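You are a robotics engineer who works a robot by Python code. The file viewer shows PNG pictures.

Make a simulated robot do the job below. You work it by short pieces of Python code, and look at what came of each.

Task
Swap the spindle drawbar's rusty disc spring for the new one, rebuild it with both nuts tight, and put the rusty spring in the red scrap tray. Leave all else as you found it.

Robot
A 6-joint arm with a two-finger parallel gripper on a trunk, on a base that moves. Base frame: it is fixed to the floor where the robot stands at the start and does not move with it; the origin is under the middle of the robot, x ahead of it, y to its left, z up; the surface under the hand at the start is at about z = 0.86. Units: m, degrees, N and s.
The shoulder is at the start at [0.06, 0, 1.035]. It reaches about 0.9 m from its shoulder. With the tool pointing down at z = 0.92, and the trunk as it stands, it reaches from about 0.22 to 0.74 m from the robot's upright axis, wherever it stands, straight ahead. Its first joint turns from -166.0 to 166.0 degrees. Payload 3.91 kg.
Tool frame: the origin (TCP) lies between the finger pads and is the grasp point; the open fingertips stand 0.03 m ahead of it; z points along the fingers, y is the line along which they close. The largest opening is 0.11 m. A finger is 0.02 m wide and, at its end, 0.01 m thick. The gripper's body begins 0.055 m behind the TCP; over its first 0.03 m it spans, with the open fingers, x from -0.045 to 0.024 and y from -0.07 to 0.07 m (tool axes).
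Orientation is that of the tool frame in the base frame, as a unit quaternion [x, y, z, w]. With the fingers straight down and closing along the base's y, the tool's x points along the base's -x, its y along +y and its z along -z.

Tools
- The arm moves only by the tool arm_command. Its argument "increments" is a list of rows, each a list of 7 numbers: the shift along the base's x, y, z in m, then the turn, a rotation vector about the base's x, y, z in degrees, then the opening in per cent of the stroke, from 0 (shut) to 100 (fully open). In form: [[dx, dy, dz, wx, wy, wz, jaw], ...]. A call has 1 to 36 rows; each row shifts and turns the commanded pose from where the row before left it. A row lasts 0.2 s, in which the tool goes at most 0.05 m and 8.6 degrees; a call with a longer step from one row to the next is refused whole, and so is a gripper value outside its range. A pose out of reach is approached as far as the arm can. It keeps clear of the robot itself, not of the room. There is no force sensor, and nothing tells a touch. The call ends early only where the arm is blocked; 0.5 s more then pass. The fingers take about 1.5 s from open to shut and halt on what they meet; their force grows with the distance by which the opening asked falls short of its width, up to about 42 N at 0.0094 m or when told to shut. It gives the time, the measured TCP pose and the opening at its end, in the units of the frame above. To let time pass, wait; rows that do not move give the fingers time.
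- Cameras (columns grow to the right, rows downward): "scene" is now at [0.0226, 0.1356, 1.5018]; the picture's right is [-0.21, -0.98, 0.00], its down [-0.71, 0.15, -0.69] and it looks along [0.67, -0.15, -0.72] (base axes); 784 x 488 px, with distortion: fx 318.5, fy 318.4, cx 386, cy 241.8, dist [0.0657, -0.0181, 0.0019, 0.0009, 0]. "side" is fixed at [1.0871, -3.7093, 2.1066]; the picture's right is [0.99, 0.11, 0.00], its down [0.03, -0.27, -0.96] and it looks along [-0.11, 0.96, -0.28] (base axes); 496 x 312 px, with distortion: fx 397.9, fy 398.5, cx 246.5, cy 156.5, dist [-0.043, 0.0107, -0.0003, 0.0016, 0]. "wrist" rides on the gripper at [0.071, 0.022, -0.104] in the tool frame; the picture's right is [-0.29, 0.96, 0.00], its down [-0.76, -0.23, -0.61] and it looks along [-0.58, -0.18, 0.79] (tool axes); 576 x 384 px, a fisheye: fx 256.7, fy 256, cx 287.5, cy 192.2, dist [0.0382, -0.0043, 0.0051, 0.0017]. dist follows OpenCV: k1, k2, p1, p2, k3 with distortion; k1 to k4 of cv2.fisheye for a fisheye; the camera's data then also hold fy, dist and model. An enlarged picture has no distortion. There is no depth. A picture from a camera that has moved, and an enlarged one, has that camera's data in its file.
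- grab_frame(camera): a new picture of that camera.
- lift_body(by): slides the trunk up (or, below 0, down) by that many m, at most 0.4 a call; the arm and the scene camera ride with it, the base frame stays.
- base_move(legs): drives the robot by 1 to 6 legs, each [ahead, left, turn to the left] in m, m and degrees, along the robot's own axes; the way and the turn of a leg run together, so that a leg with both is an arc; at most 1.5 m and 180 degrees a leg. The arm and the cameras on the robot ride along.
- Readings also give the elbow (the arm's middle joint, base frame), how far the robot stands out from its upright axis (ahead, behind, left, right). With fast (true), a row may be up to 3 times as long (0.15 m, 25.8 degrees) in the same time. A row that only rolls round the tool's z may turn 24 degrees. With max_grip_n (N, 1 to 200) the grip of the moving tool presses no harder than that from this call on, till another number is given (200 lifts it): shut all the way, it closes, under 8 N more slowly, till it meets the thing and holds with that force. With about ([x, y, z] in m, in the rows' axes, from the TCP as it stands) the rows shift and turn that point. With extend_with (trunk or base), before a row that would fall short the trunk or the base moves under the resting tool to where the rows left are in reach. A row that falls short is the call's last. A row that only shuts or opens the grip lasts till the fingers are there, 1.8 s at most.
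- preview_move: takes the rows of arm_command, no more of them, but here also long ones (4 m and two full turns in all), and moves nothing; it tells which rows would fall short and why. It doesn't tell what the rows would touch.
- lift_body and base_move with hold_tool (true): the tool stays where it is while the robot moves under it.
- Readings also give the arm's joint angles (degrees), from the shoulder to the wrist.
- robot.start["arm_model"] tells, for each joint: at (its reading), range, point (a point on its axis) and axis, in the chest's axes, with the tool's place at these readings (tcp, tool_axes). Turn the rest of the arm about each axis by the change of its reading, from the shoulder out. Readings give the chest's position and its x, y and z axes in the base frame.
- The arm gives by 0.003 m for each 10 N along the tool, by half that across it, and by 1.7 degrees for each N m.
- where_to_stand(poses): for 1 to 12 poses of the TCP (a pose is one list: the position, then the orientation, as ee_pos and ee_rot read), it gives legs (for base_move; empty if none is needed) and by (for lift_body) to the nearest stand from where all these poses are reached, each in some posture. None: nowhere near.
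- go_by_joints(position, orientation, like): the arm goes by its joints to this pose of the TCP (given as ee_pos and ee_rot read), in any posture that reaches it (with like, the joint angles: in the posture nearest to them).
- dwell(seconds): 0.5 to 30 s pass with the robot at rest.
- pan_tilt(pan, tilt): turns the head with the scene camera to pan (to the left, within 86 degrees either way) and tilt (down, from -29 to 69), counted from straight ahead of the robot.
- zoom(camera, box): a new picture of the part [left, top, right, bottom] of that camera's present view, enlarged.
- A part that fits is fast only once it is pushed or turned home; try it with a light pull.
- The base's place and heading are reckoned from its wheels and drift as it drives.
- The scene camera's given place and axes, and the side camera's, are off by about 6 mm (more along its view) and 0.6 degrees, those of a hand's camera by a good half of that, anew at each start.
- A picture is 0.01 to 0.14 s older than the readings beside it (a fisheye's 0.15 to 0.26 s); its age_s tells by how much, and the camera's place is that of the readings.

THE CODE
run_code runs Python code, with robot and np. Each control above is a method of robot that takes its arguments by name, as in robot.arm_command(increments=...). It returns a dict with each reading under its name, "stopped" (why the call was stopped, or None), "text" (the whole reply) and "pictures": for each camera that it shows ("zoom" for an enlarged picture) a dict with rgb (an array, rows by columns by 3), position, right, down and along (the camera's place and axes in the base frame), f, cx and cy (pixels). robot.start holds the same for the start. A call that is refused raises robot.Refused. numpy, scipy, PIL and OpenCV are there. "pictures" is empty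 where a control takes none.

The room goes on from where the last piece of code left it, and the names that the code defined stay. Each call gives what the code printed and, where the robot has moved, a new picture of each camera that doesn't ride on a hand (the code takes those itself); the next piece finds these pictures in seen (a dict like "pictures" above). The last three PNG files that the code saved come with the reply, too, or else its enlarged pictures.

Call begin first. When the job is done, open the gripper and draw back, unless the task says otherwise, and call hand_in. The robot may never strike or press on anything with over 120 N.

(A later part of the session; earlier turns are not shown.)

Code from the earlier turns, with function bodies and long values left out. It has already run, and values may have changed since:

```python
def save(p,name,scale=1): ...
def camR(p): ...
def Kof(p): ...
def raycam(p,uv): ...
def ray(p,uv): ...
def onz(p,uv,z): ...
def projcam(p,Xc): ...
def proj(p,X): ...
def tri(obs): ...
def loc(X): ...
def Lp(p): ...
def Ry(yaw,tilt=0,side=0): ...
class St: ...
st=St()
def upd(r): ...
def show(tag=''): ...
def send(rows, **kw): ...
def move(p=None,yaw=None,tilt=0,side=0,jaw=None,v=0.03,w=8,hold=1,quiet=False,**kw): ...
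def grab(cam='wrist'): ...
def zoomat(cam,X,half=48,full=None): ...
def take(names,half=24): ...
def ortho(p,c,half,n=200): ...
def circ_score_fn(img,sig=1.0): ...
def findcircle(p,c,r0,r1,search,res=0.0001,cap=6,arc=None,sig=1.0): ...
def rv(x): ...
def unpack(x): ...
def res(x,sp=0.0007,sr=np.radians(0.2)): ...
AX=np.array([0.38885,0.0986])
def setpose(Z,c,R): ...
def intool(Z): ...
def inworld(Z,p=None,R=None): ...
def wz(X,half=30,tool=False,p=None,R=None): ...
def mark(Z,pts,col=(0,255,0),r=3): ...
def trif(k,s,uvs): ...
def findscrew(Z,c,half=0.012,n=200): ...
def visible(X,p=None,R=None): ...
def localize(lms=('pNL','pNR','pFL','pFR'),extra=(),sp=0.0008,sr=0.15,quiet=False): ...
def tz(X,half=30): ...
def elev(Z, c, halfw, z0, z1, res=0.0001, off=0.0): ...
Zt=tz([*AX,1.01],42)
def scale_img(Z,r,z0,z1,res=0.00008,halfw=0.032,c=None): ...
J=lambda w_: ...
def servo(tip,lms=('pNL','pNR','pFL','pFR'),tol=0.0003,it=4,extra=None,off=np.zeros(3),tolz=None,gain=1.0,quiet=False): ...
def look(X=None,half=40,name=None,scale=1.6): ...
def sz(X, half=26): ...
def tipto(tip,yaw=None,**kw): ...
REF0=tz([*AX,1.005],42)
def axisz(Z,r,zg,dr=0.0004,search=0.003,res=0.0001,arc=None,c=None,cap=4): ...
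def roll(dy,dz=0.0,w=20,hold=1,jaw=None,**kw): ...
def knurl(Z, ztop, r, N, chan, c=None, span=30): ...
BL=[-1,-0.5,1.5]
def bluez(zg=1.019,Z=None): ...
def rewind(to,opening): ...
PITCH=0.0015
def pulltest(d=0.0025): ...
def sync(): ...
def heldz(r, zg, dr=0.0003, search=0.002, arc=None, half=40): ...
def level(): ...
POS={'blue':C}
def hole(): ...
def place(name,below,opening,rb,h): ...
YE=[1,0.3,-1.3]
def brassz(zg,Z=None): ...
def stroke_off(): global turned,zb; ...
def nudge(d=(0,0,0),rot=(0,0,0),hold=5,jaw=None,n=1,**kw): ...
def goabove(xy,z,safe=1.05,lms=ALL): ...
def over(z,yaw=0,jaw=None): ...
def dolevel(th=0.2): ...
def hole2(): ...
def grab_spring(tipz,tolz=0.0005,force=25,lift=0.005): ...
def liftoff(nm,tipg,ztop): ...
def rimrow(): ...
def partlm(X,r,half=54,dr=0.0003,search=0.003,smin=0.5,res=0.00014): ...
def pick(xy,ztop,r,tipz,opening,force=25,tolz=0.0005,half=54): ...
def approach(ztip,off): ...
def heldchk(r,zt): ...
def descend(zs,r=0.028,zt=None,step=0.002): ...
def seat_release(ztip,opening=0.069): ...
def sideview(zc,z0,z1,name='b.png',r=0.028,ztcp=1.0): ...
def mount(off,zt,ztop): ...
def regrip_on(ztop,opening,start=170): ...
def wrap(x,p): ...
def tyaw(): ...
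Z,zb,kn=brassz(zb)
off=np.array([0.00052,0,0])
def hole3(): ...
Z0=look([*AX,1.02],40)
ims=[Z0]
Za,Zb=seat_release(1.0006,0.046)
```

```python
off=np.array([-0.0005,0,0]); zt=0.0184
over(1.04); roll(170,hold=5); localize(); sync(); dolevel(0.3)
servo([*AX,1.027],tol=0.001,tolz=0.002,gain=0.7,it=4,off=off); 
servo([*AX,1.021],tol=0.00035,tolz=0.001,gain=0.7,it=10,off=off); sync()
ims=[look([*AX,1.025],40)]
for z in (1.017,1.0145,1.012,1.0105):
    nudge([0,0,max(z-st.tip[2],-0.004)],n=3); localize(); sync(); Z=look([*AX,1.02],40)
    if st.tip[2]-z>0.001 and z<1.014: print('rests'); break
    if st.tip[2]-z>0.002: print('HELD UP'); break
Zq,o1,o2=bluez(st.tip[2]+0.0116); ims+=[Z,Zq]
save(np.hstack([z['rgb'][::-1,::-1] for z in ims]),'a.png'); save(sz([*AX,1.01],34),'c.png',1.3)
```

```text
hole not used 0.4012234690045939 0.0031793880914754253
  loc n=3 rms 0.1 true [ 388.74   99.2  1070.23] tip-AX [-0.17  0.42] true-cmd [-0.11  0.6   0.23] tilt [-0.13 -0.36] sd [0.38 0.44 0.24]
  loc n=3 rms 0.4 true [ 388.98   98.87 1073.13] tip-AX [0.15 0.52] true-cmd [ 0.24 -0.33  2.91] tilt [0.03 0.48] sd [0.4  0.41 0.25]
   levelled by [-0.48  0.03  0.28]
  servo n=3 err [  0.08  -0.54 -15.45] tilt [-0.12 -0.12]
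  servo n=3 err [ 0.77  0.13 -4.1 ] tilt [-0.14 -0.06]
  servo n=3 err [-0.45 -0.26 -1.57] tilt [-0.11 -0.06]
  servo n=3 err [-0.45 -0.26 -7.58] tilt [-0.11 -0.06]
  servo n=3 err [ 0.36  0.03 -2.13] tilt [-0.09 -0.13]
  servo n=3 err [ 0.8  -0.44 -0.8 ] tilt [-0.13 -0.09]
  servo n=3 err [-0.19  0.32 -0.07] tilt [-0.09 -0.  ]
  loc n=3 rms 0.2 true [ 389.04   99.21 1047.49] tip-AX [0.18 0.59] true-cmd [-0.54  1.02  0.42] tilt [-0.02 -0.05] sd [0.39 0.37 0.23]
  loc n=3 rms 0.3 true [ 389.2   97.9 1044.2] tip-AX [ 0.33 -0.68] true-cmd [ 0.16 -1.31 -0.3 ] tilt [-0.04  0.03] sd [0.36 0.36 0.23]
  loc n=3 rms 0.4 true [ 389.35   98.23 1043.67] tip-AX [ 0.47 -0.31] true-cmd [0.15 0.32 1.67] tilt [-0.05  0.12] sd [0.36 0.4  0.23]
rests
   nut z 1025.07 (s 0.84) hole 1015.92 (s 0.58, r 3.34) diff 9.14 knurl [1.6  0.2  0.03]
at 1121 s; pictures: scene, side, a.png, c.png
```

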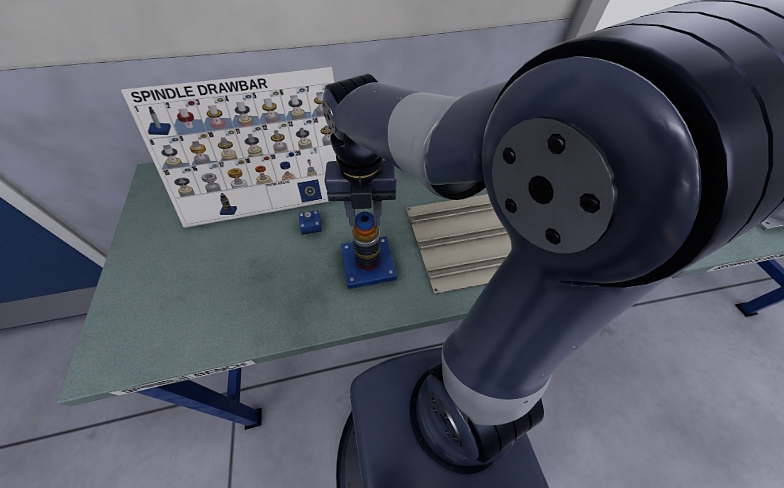

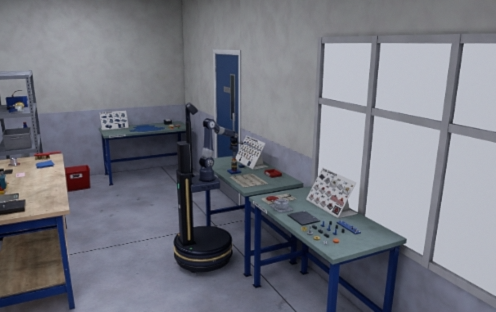

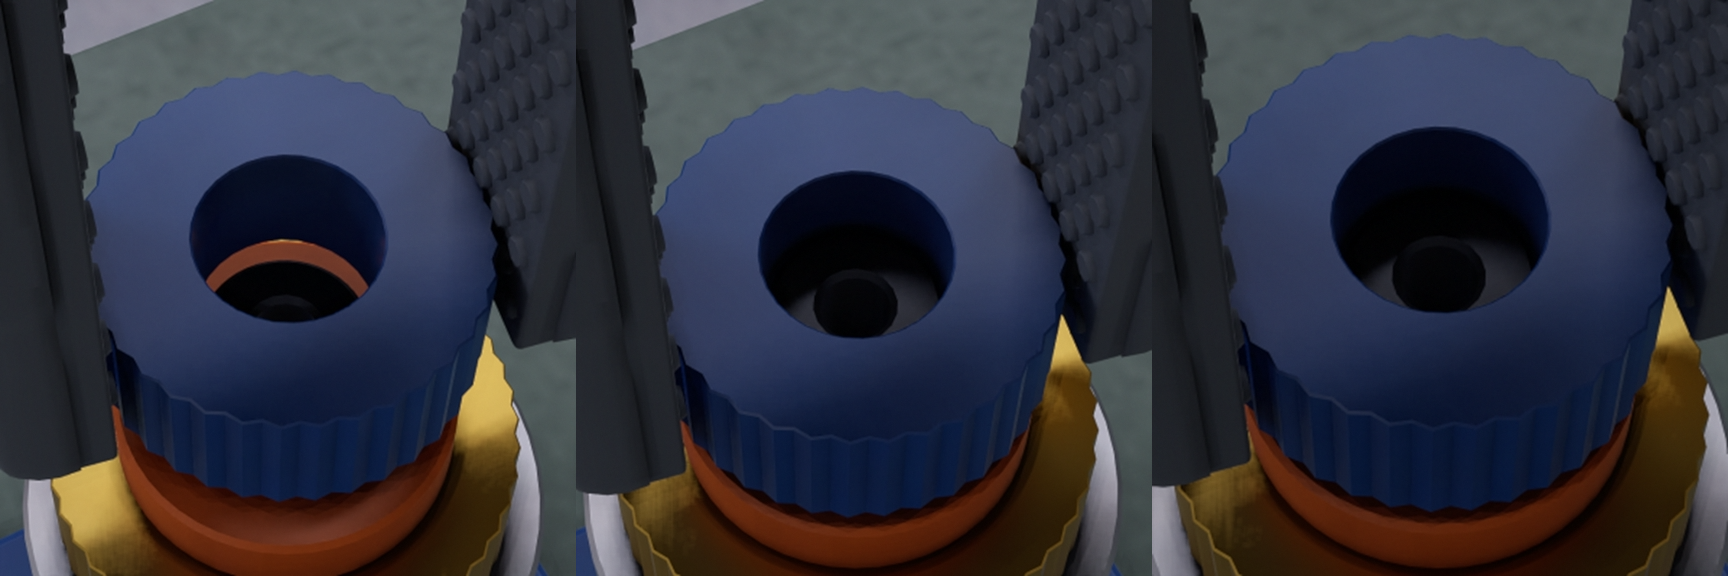

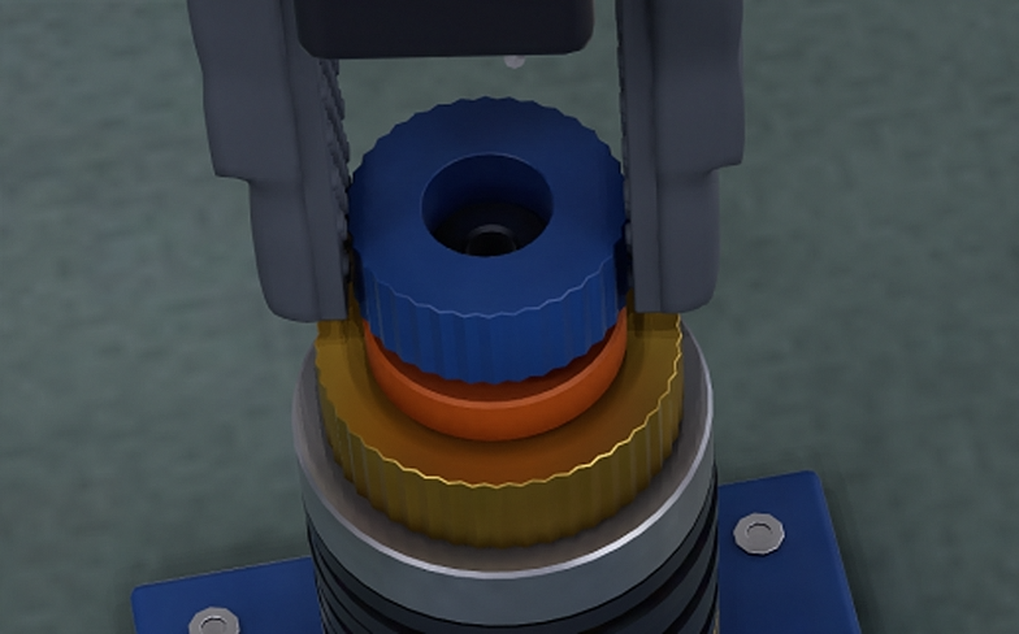

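```python
nudge([0,0,-0.001],hold=2)
turned=0; ims=[]; zn=1.025
for dy,dz in ((-100,-0.0004),(-105,-0.0004),(-105,-0.0004)):
    roll(dy,dz=dz,hold=4); turned+=dy; show(); localize(); Z,o1,o2=bluez(zn-0.0004); zn=o1[0]; ims.append(Z['rgb'][::-1,::-1])
sync(); save(np.hstack(ims),'a.png')
```

```text
t1124.7 p [0.3891 0.0969 1.0438] err mm [-0.3 -1.3  1.5] yaw 70.1 rerr [-0.04  0.11  0.07] w 34.8 j7 -53.6 
  loc n=3 rms 0.1 true [ 388.95   97.95 1043.22] tip-AX [ 0.03 -0.63] true-cmd [-0.4  -0.28  0.95] tilt [-0.12  0.04] sd [0.36 0.37 0.22]
   nut z 1024.56 (s 0.78) hole 1015.67 (s 0.51, r 3.21) diff 8.89 knurl [0.38 0.19 0.03]
 t1128.2 p [0.3887 0.0978 1.043 ] err mm [-0.6 -0.4  1.1] yaw -35.0 rerr [ 0.22  0.13 -0.02] w 34.8 j7 51.2 
  loc n=3 rms 0.1 true [ 388.57   98.59 1042.64] tip-AX [-0.36  0.13] true-cmd [-0.77  0.37  0.77] tilt [-0.17  0.26] sd [0.36 0.36 0.22]
   nut z 1024.24 (s 0.81) hole 1015.42 (s 0.55, r 3.44) diff 8.82 knurl [6.26 0.2  0.03]
 t1131.7 p [0.3893 0.0979 1.0426] err mm [-0.  -0.3  1.1] yaw -140.1 rerr [-0.1  -0.24 -0.09] w 34.8 j7 156.7 
  loc n=3 rms 0.4 true [ 389.17   99.03 1042.25] tip-AX [0.46 0.4 ] true-cmd [-0.18  0.8   0.78] tilt [ 0.27 -0.06] sd [0.34 0.39 0.23]
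   nut z 1023.70 (s 0.80) hole 1015.68 (s 0.60, r 3.36) diff 8.02 knurl [1.14 0.2  0.03]
at 1132 s; pictures: scene, side, a.png
```

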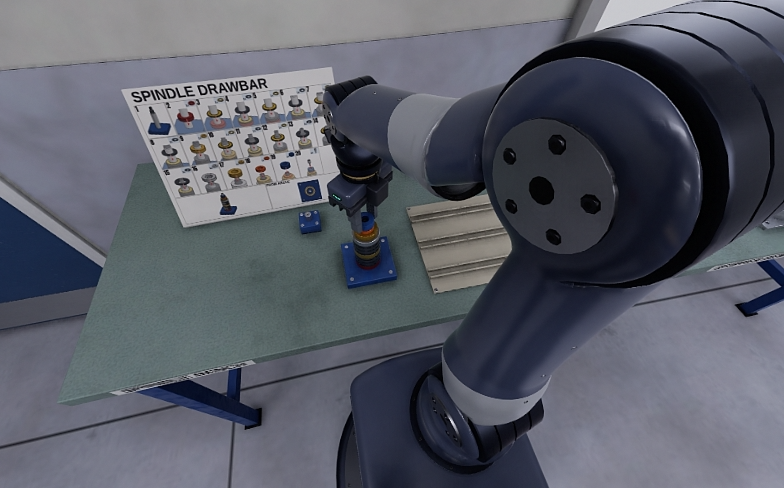

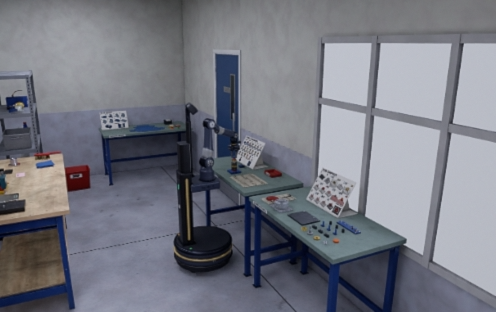

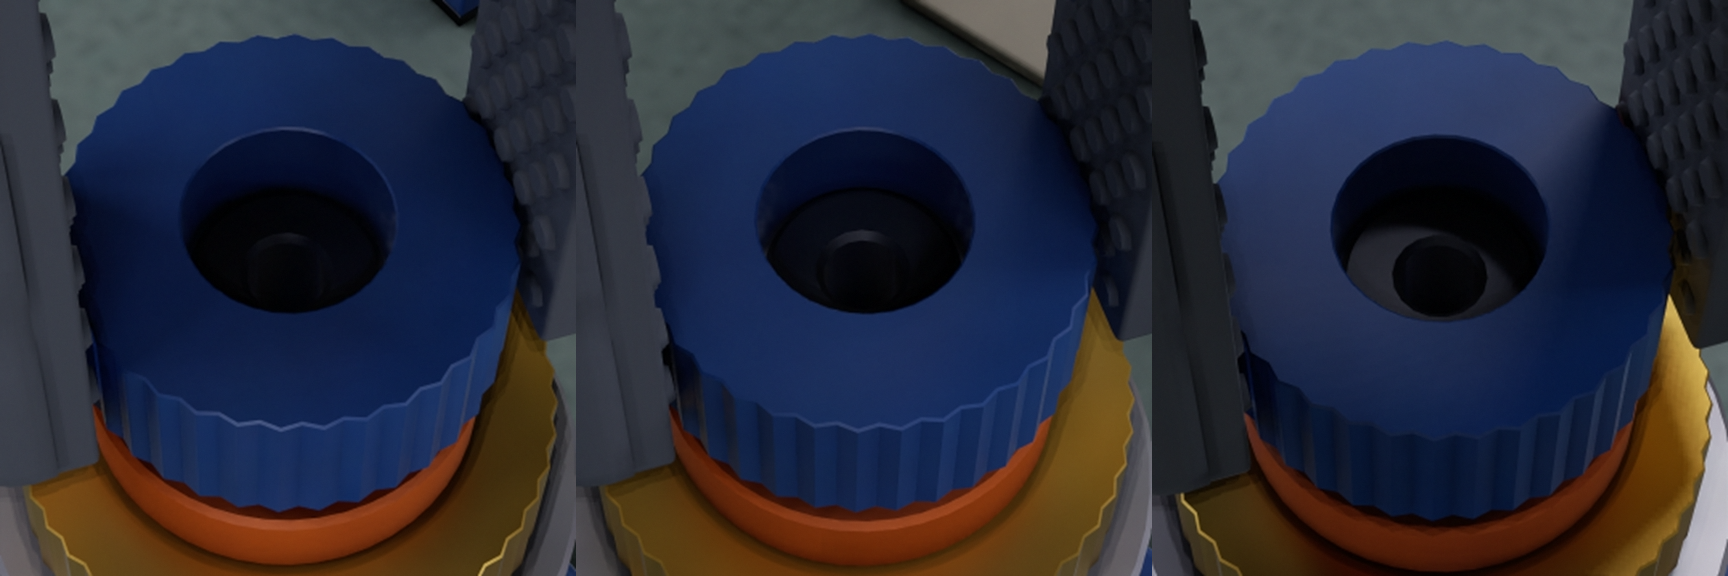

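```python
def regrip_blue(ztop,start=170):
    nudge(jaw=J(0.046),hold=1); roll(start-st.cyaw,w=22,hold=4)
    servo([*AX,ztop-0.0115],tol=0.0005,tolz=0.0008,gain=0.7,quiet=True,it=6,extra=hole3); sync()
    nudge(jaw=0,hold=3); localize(extra=hole3()); sync()
ims=[]
for k in range(3):
    regrip_blue(zn); Z,o1,o2=bluez(zn)
    roll(-310,dz=-PITCH*310/360,hold=4); turned-=310; show(); localize(extra=hole3()); sync(); Z,o1,o2=bluez(zn-0.0013); zn=o1[0]; print('turned',turned); ims.append(Z['rgb'][::-1,::-1])
save(np.hstack(ims),'a.png')
```

```text
loc n=4 rms 0.3 true [ 389.2    98.68 1041.36] tip-AX [0.3  0.06] true-cmd [ 0.12  0.29 -0.38] tilt [-0.11 -0.04] sd [0.2  0.18 0.21]
   nut z 1023.79 (s 0.82) hole 1015.51 (s 0.71, r 3.37) diff 8.29 knurl [1.   0.2  0.03]
 t1148.1 p [0.3898 0.098  1.0393] err mm [ 0.6 -0.7 -0.8] yaw -140.1 rerr [ 0.11  0.12 -0.09] w 34.4 j7 156.6 
  loc n=3 rms 0.4 true [ 389.31   98.55 1039.92] tip-AX [ 0.4 -0. ] true-cmd [ 0.11 -0.13 -0.14] tilt [-0.1   0.09] sd [0.34 0.37 0.23]
   nut z 1022.15 (s 0.80) hole 1015.12 (s 0.59, r 3.36) diff 7.03 knurl [2.15 0.2  0.03]
turned -620
  loc n=4 rms 0.3 true [ 388.68   98.87 1039.96] tip-AX [-0.18  0.11] true-cmd [ 0.23  0.11 -0.41] tilt [-0.   -0.31] sd [0.2  0.19 0.21]
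   nut z 1022.42 (s 0.81) hole 1015.24 (s 0.75, r 3.30) diff 7.17 knurl [0.89 0.2  0.03]
 t1166.2 p [0.3878 0.0979 1.0388] err mm [-0.9 -0.9  0.1] yaw -140.1 rerr [-0.1  -0.24 -0.09] w 35.1 j7 156.8 
  loc n=3 rms 0.3 true [ 388.3    98.35 1038.65] tip-AX [-0.4 -0.3] true-cmd [-0.38 -0.52 -0.02] tilt [ 0.3  -0.09] sd [0.34 0.36 0.22]
   nut z 1021.61 (s 0.80) hole 1015.91 (s 0.66, r 3.37) diff 5.70 knurl [1.62 0.19 0.03]
turned -930
  loc n=4 rms 0.2 true [ 388.47   98.81 1040.9 ] tip-AX [-0.41  0.23] true-cmd [-0.45 -0.05  0.47] tilt [-0.05  0.02] sd [0.2  0.18 0.21]
   nut z 1021.17 (s 0.81) hole 1015.47 (s 0.78, r 3.26) diff 5.69 knurl [0.84 0.2  0.03]
 t1181.2 p [0.3884 0.0989 1.0398] err mm [-0.1  0.   0.2] yaw -140.3 rerr [-0.01  0.11 -0.34] w 34.8 j7 156.7 
  loc n=3 rms 0.3 true [ 388.38   98.4  1039.48] tip-AX [-0.51 -0.24] true-cmd [-0.09 -0.41 -0.13] tilt [-0.08 -0.09] sd [0.33 0.38 0.22]
   nut z 1020.05 (s 0.79) hole 1015.65 (s 0.65, r 3.36) diff 4.40 knurl [1.18 0.19 0.03]
turned -1240
at 1181 s; pictures: scene, side, a.png
```

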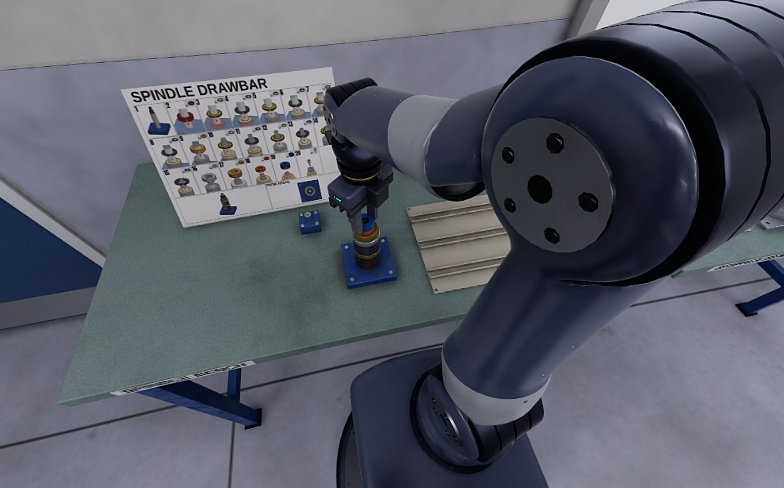

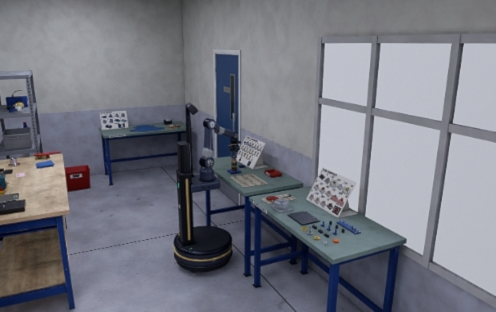

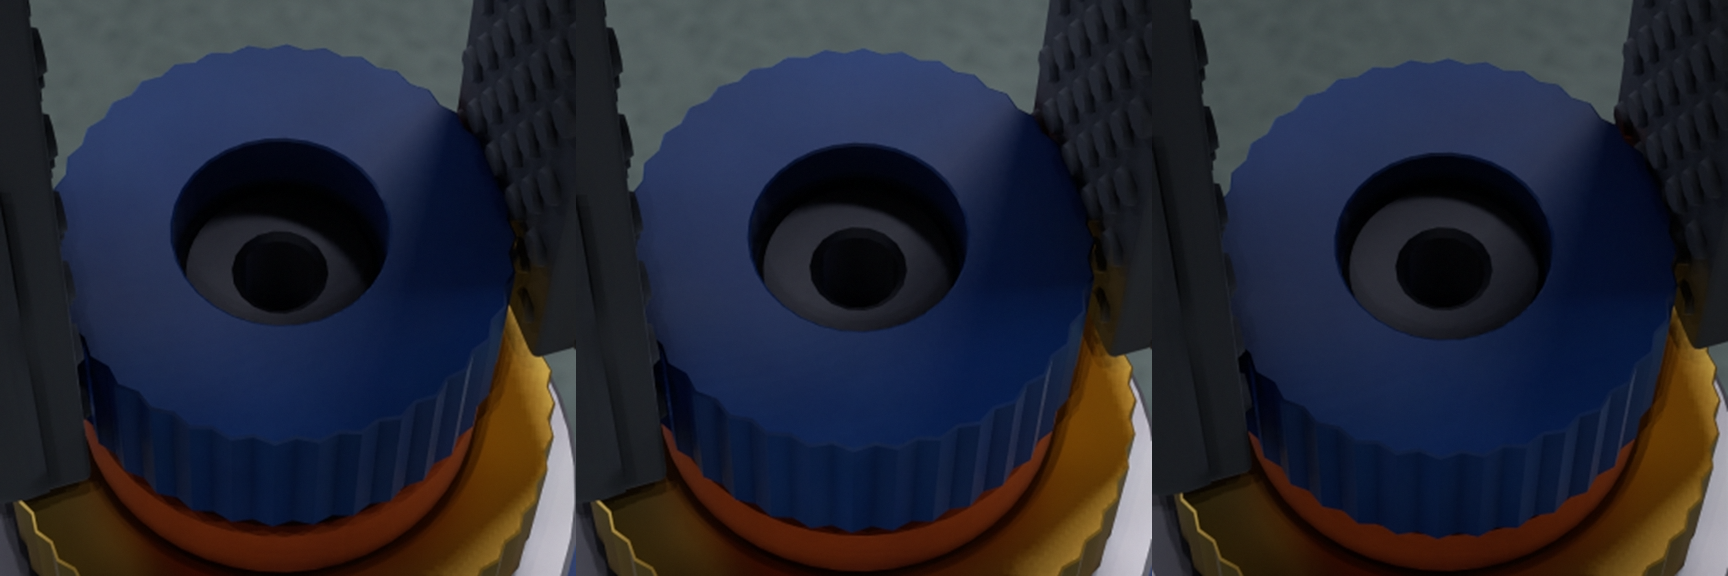

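```python
regrip_blue(1.0197); Z,o1,o2=bluez(1.0197)
roll(-160,dz=-PITCH*160/360,hold=4); turned-=160; show(); localize(extra=hole3()); Z,o1,o2=bluez(1.019)
def bk(Z,o1): return knurl(Z,o1[0],0.0177,36,BL)[0]
k1=bk(Z,o1); still=0
for k in range(26):
    y0,k0=tyaw(),k1
    roll(-4,w=2,hold=4); turned-=4; localize(extra=hole3(),quiet=True)
    Z=tz([*AX,1.015],36); k1=knurl(Z,1.019,0.0177,36,BL)[0]; dn=wrap(k1-k0,10)
    print(turned,'hand %.1f  nut %.2f  yaw lag %.2f  w %.1f tipz %.1f'%(tyaw()-y0,dn,wrap(tyaw()-st.cyaw,360),st.w*1e3,st.tip[2]*1e3))
    still=still+1 if abs(dn)<0.8 else 0
    if still>=5: break
Z,o1,o2=bluez(1.019)
save(Z['rgb'][::-1,::-1],'a.png',1.3); save(sz([*AX,1.0],34),'c.png',1.3)
```

```text
loc n=4 rms 0.2 true [ 388.79   98.7  1039.07] tip-AX [-0.19  0.02] true-cmd [ 0.01 -0.16  0.4 ] tilt [-0.25 -0.14] sd [0.2  0.17 0.21]
   nut z 1019.74 (s 0.81) hole 1015.31 (s 0.78, r 3.33) diff 4.43 knurl [1.43 0.2  0.03]
 t1198.5 p [0.3883 0.0982 1.0374] err mm [-0.5 -0.5 -1. ] yaw 9.8 rerr [ 0.18 -0.27 -0.23] w 34.7 j7 6.6 
  loc n=4 rms 0.3 true [ 388.96   98.5  1038.43] tip-AX [ 0.24 -0.01] true-cmd [ 0.17 -0.19  0.02] tilt [0.25 0.16] sd [0.2  0.16 0.21]
   nut z 1019.04 (s 0.80) hole 1015.37 (s 0.66, r 3.30) diff 3.67 knurl [1.34 0.2  0.02]
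-1404 hand -4.1  nut -3.86  yaw lag -0.34  w 34.7 tipz 1008.3
-1408 hand -3.9  nut -4.00  yaw lag -0.29  w 34.7 tipz 1008.5
-1412 hand -3.9  nut -3.57  yaw lag -0.22  w 34.7 tipz 1008.3
-1416 hand -3.7  nut -3.75  yaw lag 0.08  w 34.7 tipz 1008.2
-1420 hand -4.2  nut -3.90  yaw lag -0.09  w 34.7 tipz 1008.2
-1424 hand -4.1  nut -4.10  yaw lag -0.24  w 34.7 tipz 1008.3
-1428 hand -3.7  nut -3.71  yaw lag 0.09  w 34.7 tipz 1008.4
-1432 hand -4.0  nut -3.68  yaw lag 0.13  w 34.7 tipz 1008.3
-1436 hand -3.9  nut -4.16  yaw lag 0.25  w 34.7 tipz 1008.2
-1440 hand -4.3  nut -3.82  yaw lag -0.01  w 34.7 tipz 1008.1
-1444 hand -3.7  nut -4.03  yaw lag 0.25  w 34.7 tipz 1008.1
-1448 hand -4.2  nut -4.11  yaw lag 0.05  w 34.7 tipz 1008.1
-1452 hand -3.7  nut -3.37  yaw lag 0.38  w 34.7 tipz 1008.2
-1456 hand -4.1  nut -3.38  yaw lag 0.26  w 34.7 tipz 1008.2
-1460 hand -4.0  nut -3.83  yaw lag 0.23  w 34.7 tipz 1008.2
-1464 hand -4.0  nut -3.87  yaw lag 0.18  w 34.7 tipz 1008.2
-1468 hand -3.9  nut -3.37  yaw lag 0.32  w 34.7 tipz 1008.2
-1472 hand -4.0  nut -3.74  yaw lag 0.29  w 34.7 tipz 1008.1
-1476 hand -3.9  nut -3.60  yaw lag 0.37  w 34.7 tipz 1007.8
-1480 hand -3.8  nut -3.40  yaw lag 0.52  w 34.7 tipz 1007.9
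-1484 hand -4.1  nut -4.04  yaw lag 0.38  w 34.7 tipz 1007.7
-1488 hand -3.8  nut -3.19  yaw lag 0.58  w 34.8 tipz 1007.9
-1492 hand -4.0  nut -4.06  yaw lag 0.54  w 34.8 tipz 1007.9
-1496 hand -4.0  nut -3.52  yaw lag 0.55  w 34.8 tipz 1007.8
-1500 hand -4.0  nut -3.02  yaw lag 0.53  w 34.8 tipz 1007.9
-1504 hand -4.2  nut -0.97  yaw lag 0.30  w 34.8 tipz 1007.9
   nut z 1018.51 (s 0.79) hole 1015.42 (s 0.76, r 3.17) diff 3.10 knurl [7.29 0.21 0.05]
at 1232 s; pictures: scene, side, a.png, c.png
```

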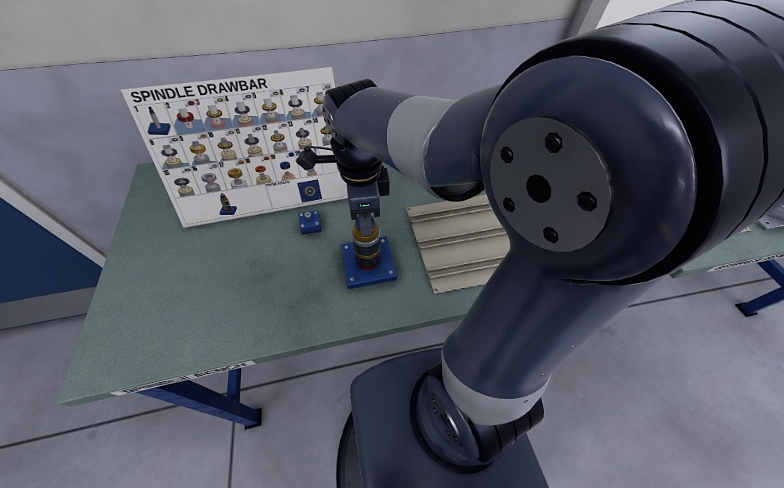

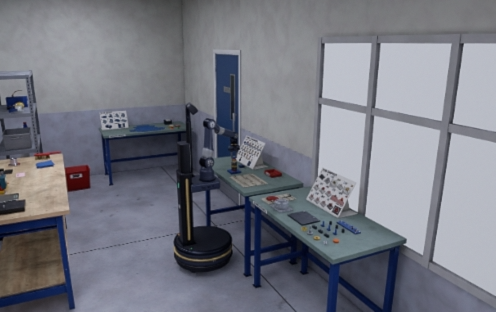

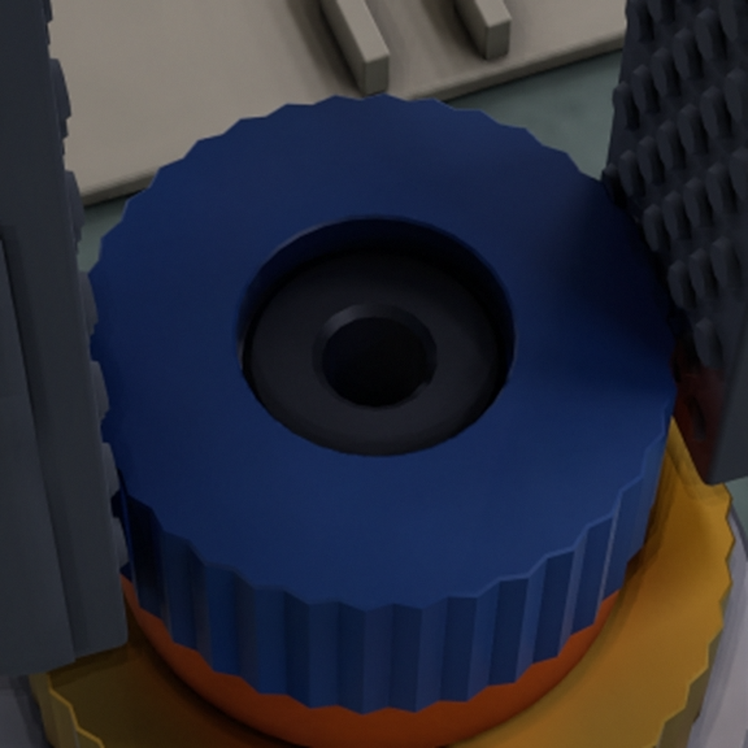

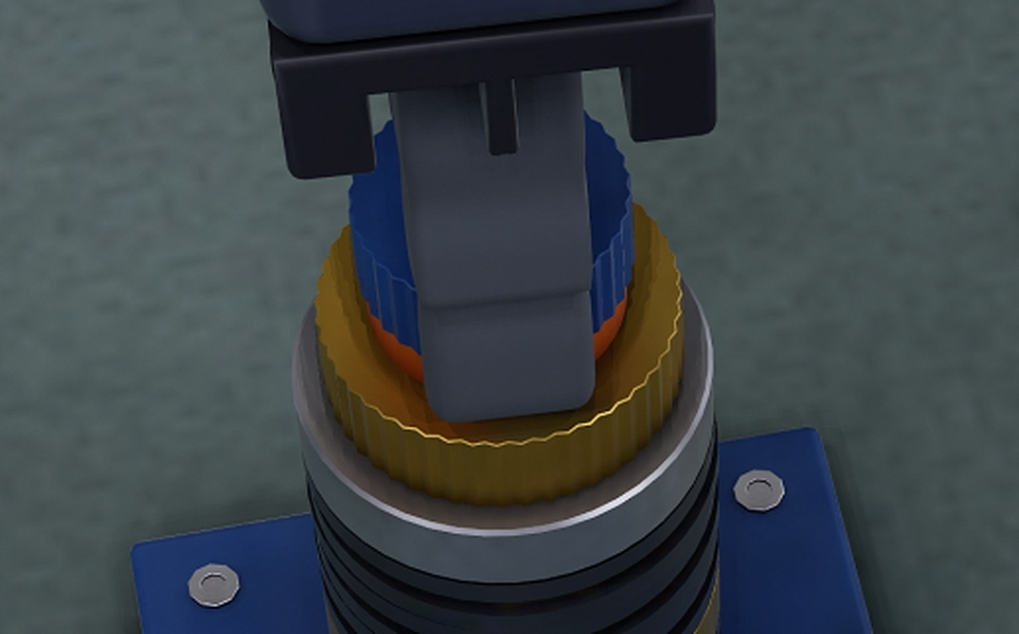

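```python
still=0
for k in range(10):
    y0,k0=tyaw(),k1
    roll(-4,w=2,hold=4); turned-=4; localize(extra=hole3(),quiet=True)
    Z=tz([*AX,1.015],36); kk=knurl(Z,1.0187,0.0177,36,BL); k1=kk[0]; dn=wrap(k1-k0,10)
    print(turned,'hand %.1f  nut %.2f (fit %.2f) yaw lag %.2f  w %.1f tipz %.1f'%(tyaw()-y0,dn,kk[2],wrap(tyaw()-st.cyaw,360),st.w*1e3,st.tip[2]*1e3))
    still=still+1 if abs(dn)<0.5 else 0
    if still>=5: break
Z,o1,o2=bluez(1.0187)
save(Z['rgb'][::-1,::-1],'a.png',1.3)
```

```text
-1508 hand -4.0  nut -0.66 (fit 0.05) yaw lag 0.28  w 35.1 tipz 1008.0
-1512 hand -3.8  nut -0.90 (fit 0.06) yaw lag 0.48  w 35.1 tipz 1008.1
-1516 hand -4.3  nut -0.60 (fit 0.02) yaw lag 0.22  w 35.1 tipz 1007.8
-1520 hand -3.8  nut -1.01 (fit 0.03) yaw lag 0.41  w 34.9 tipz 1008.0
-1524 hand -4.1  nut -0.40 (fit 0.03) yaw lag 0.27  w 34.8 tipz 1007.9
-1528 hand -4.0  nut -0.63 (fit 0.03) yaw lag 0.25  w 34.8 tipz 1008.0
-1532 hand -3.7  nut -0.71 (fit 0.02) yaw lag 0.52  w 34.8 tipz 1007.8
-1536 hand -4.2  nut -1.24 (fit 0.03) yaw lag 0.36  w 34.8 tipz 1007.9
-1540 hand -4.1  nut 0.05 (fit 0.03) yaw lag 0.29  w 34.8 tipz 1007.6
-1544 hand -4.1  nut -1.43 (fit 0.03) yaw lag 0.18  w 34.8 tipz 1007.9
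   nut z 1019.04 (s 0.81) hole 1015.66 (s 0.69, r 3.37) diff 3.37 knurl [9.75 0.2  0.03]
at 1245 s; pictures: scene, side, a.png
```

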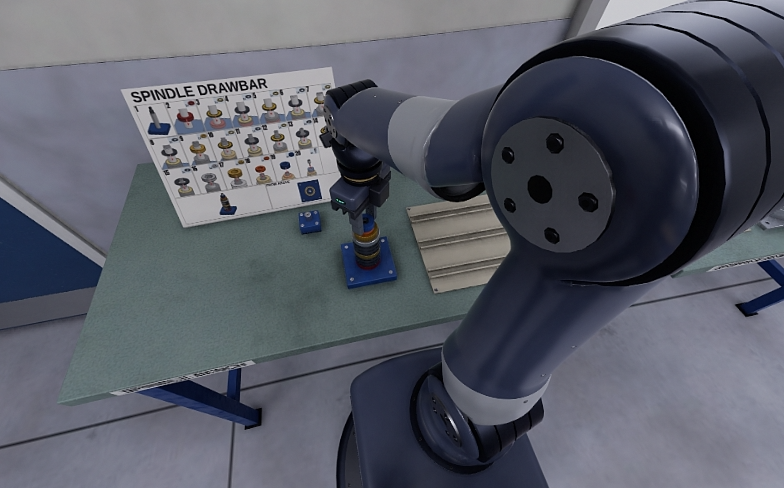

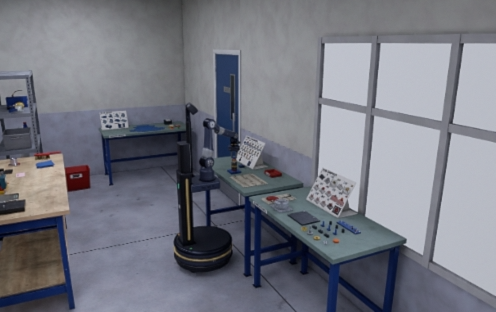

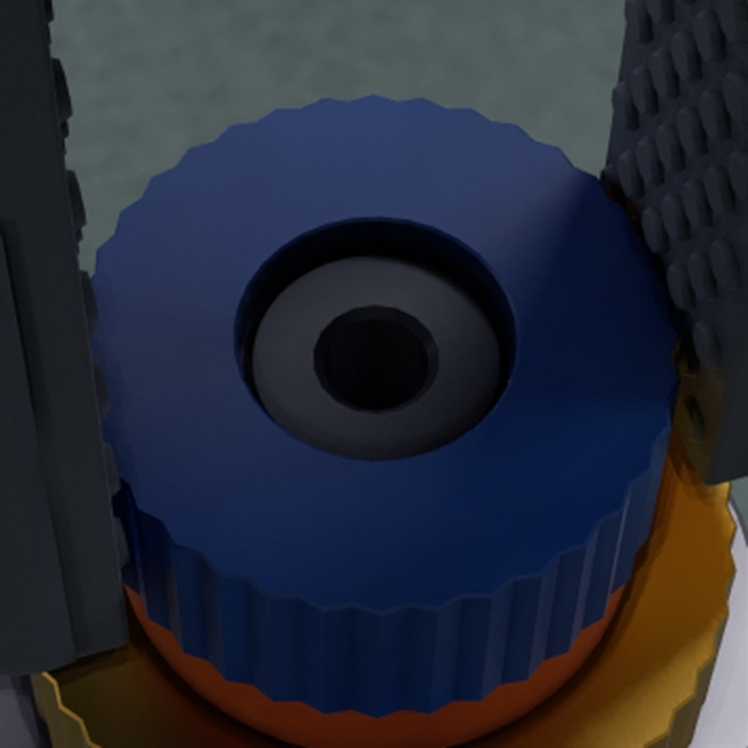

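```python
regrip_blue(1.0179,start=60); Z=tz([*AX,1.015],36); k1=knurl(Z,1.0187,0.0177,36,BL)[0]; print(k1)
still=0; tot=0
for k in range(24):
    y0,k0=tyaw(),k1
    roll(-4,w=2,hold=4); turned-=4; localize(extra=hole3(),quiet=True)
    Z=tz([*AX,1.015],36); kk=knurl(Z,1.0187,0.0177,36,BL); k1=kk[0]; dn=wrap(k1-k0,10); tot+=dn
    print(turned,'hand %.1f  nut %.2f tot %.1f (fit %.2f) yaw lag %.2f  w %.1f tipz %.1f n %d'%(tyaw()-y0,dn,tot,kk[2],wrap(tyaw()-st.cyaw,360),st.w*1e3,st.tip[2]*1e3,st.nl))
    still=still+1 if abs(dn)<0.35 else 0
    if still>=5: break
Z,o1,o2=bluez(1.0187)
save(Z['rgb'][::-1,::-1],'a.png',1.3)
```

```text
loc n=3 rms 0.1 true [ 388.55   98.18 1036.74] tip-AX [-0.28 -0.32] true-cmd [-0.71 -0.24 -0.25] tilt [0.03 0.21] sd [0.35 0.37 0.22]
9.45608211322706
-1548 hand -3.3  nut -1.36 tot -1.4 (fit 0.03) yaw lag 0.44  w 34.7 tipz 1006.9 n 3
-1552 hand -3.8  nut -0.39 tot -1.8 (fit 0.02) yaw lag 0.60  w 34.7 tipz 1006.9 n 3
-1556 hand -4.1  nut -0.67 tot -2.4 (fit 0.03) yaw lag 0.48  w 34.7 tipz 1006.8 n 3
-1560 hand -4.5  nut -0.65 tot -3.1 (fit 0.03) yaw lag 0.00  w 34.7 tipz 1006.8 n 3
-1564 hand -3.5  nut 0.18 tot -2.9 (fit 0.03) yaw lag 0.47  w 34.7 tipz 1006.9 n 3
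-1568 hand -4.2  nut -1.03 tot -3.9 (fit 0.03) yaw lag 0.25  w 34.7 tipz 1006.6 n 3
-1572 hand -3.8  nut -1.89 tot -5.8 (fit 0.02) yaw lag 0.43  w 34.8 tipz 1006.7 n 3
-1576 hand -3.9  nut -0.75 tot -6.6 (fit 0.03) yaw lag 0.50  w 34.8 tipz 1006.7 n 3
-1580 hand -4.4  nut -0.62 tot -7.2 (fit 0.03) yaw lag 0.14  w 35.2 tipz 1006.6 n 2
-1584 hand -3.8  nut -0.70 tot -7.9 (fit 0.02) yaw lag 0.34  w 35.2 tipz 1006.6 n 2
-1588 hand -4.0  nut -1.04 tot -8.9 (fit 0.02) yaw lag 0.37  w 35.2 tipz 1006.5 n 2
-1592 hand -4.2  nut -0.52 tot -9.4 (fit 0.03) yaw lag 0.16  w 34.7 tipz 1006.7 n 3
-1596 hand -3.9  nut -0.44 tot -9.9 (fit 0.02) yaw lag 0.28  w 34.7 tipz 1006.9 n 4
-1600 hand -3.7  nut -0.43 tot -10.3 (fit 0.02) yaw lag 0.61  w 34.7 tipz 1006.7 n 4
-1604 hand -4.4  nut -0.84 tot -11.1 (fit 0.02) yaw lag 0.19  w 34.6 tipz 1006.8 n 4
-1608 hand -3.6  nut -0.68 tot -11.8 (fit 0.02) yaw lag 0.56  w 34.6 tipz 1006.8 n 4
-1612 hand -4.0  nut -1.02 tot -12.8 (fit 0.02) yaw lag 0.55  w 34.6 tipz 1006.5 n 4
-1616 hand -4.4  nut -0.24 tot -13.1 (fit 0.02) yaw lag 0.11  w 34.6 tipz 1006.7 n 4
-1620 hand -3.8  nut -0.64 tot -13.7 (fit 0.02) yaw lag 0.36  w 34.6 tipz 1006.7 n 4
-1624 hand -3.9  nut -0.81 tot -14.5 (fit 0.02) yaw lag 0.43  w 34.6 tipz 1006.5 n 4
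-1628 hand -4.0  nut -1.13 tot -15.7 (fit 0.02) yaw lag 0.44  w 34.7 tipz 1006.4 n 4
-1632 hand -4.0  nut -0.85 tot -16.5 (fit 0.02) yaw lag 0.43  w 34.7 tipz 1006.7 n 4
-1636 hand -4.1  nut -0.38 tot -16.9 (fit 0.02) yaw lag 0.32  w 34.6 tipz 1006.7 n 4
-1640 hand -4.0  nut -0.81 tot -17.7 (fit 0.03) yaw lag 0.35  w 34.6 tipz 1006.8 n 4
   nut z 1018.77 (s 0.81) hole 1015.47 (s 0.70, r 3.29) diff 3.30 knurl [1.75 0.2  0.02]
at 1283 s; pictures: scene, side, a.png
```

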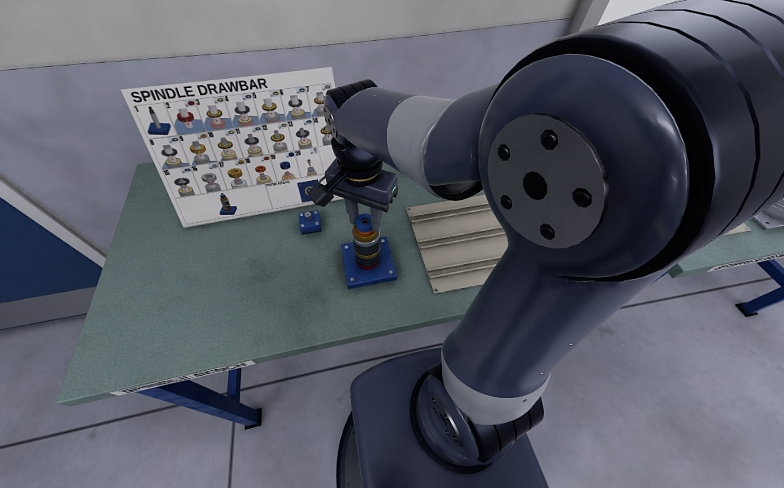

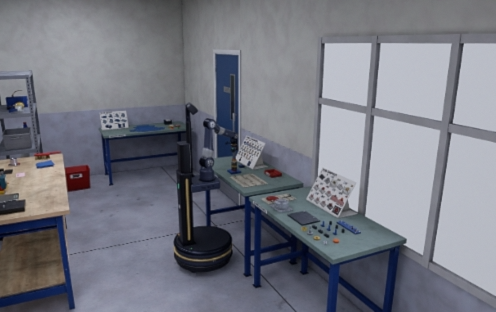

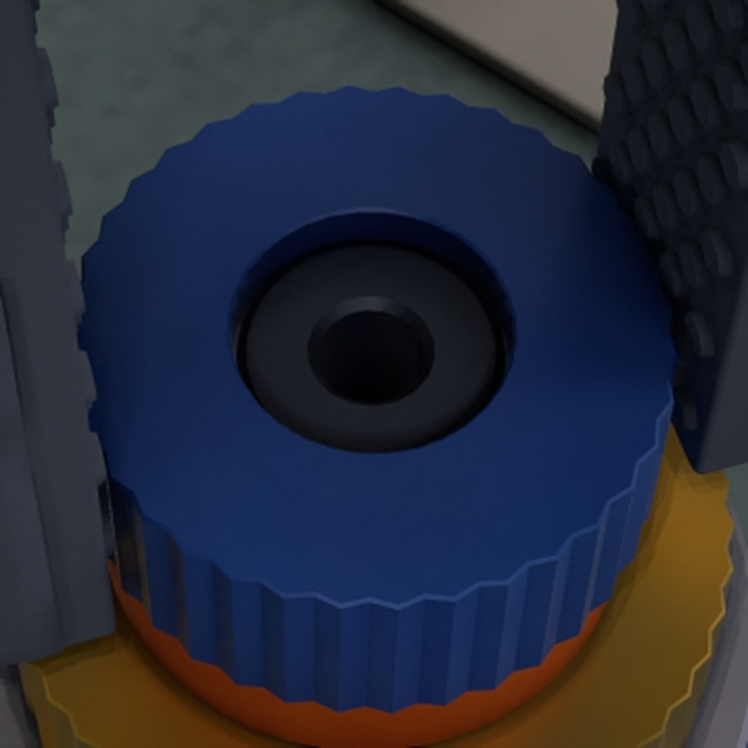

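```python
nudge(jaw=J(0.055),hold=4); localize(extra=hole3()); sync(); Z,o1,o2=bluez(1.0187)
nudge([0,0,0.042],n=4,hold=1); roll(-st.cyaw,hold=5); localize(extra=hole3()); sync()
servo([AX[0]-0.0008,AX[1]+0.0016,1.0494],tol=0.0008,tolz=0.001,gain=0.7,it=4,quiet=True); sync()
Zn=tz([*AX,1.005],42)
for nm,Z in (('first',REF0),('now',Zn)):
    print(nm); bluez(1.0188,Z); print('   brass knurl (near side)',np.round(knurl(dict(Z,position=Z['position']),0.9973,0.0238,48,YE,span=30),2))
save(np.hstack([ortho(Z,[*AX,1.0188],0.032,800) for Z in (REF0,Zn)]),'a.png')
Zs_now=sideview(1.01,0.98,1.03,name=None,ztcp=1.055)
save(np.hstack([scale_img(Z,r,0.975,1.025,0.00005,0.008) for r in (0.024,0.018) for Z in (Zt,Zs_now)]),'b.png')
```

```text
loc n=4 rms 0.4 true [ 389.03   97.5  1037.07] tip-AX [ 0.11 -1.1 ] true-cmd [ 0.48 -0.67  0.33] tilt [-0.12 -0.  ] sd [0.18 0.2  0.22]
   nut z 1018.79 (s 0.84) hole 1015.56 (s 0.78, r 3.25) diff 3.24 knurl [1.58 0.2  0.02]
  loc n=4 rms 0.3 true [ 389.73   98.88 1077.14] tip-AX [0.82 0.19] true-cmd [ 0.7   1.38 -1.93] tilt [-0.1  -0.17] sd [0.23 0.21 0.24]
first
   nut z 1018.79 (s 0.86) hole 1015.14 (s 0.80, r 3.31) diff 3.65 knurl [1.18 0.19 0.02]
   brass knurl (near side) [0.88 0.39 1.29]
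now
   nut z 1018.06 (s 0.85) hole 1014.66 (s 0.79, r 3.31) diff 3.40 knurl [1.79 0.2  0.02]
   brass knurl (near side) [1.51 0.16 1.2 ]
  loc n=4 rms 0.2 true [ 389.17  -11.17 1055.63] tip-AX [  0.29 -94.69] true-cmd [ 0.17 -1.17  0.63] tilt [-0.06 28.8 ] sd [0.29 0.22 0.29]
at 1302 s; pictures: scene, side, a.png, b.png
```

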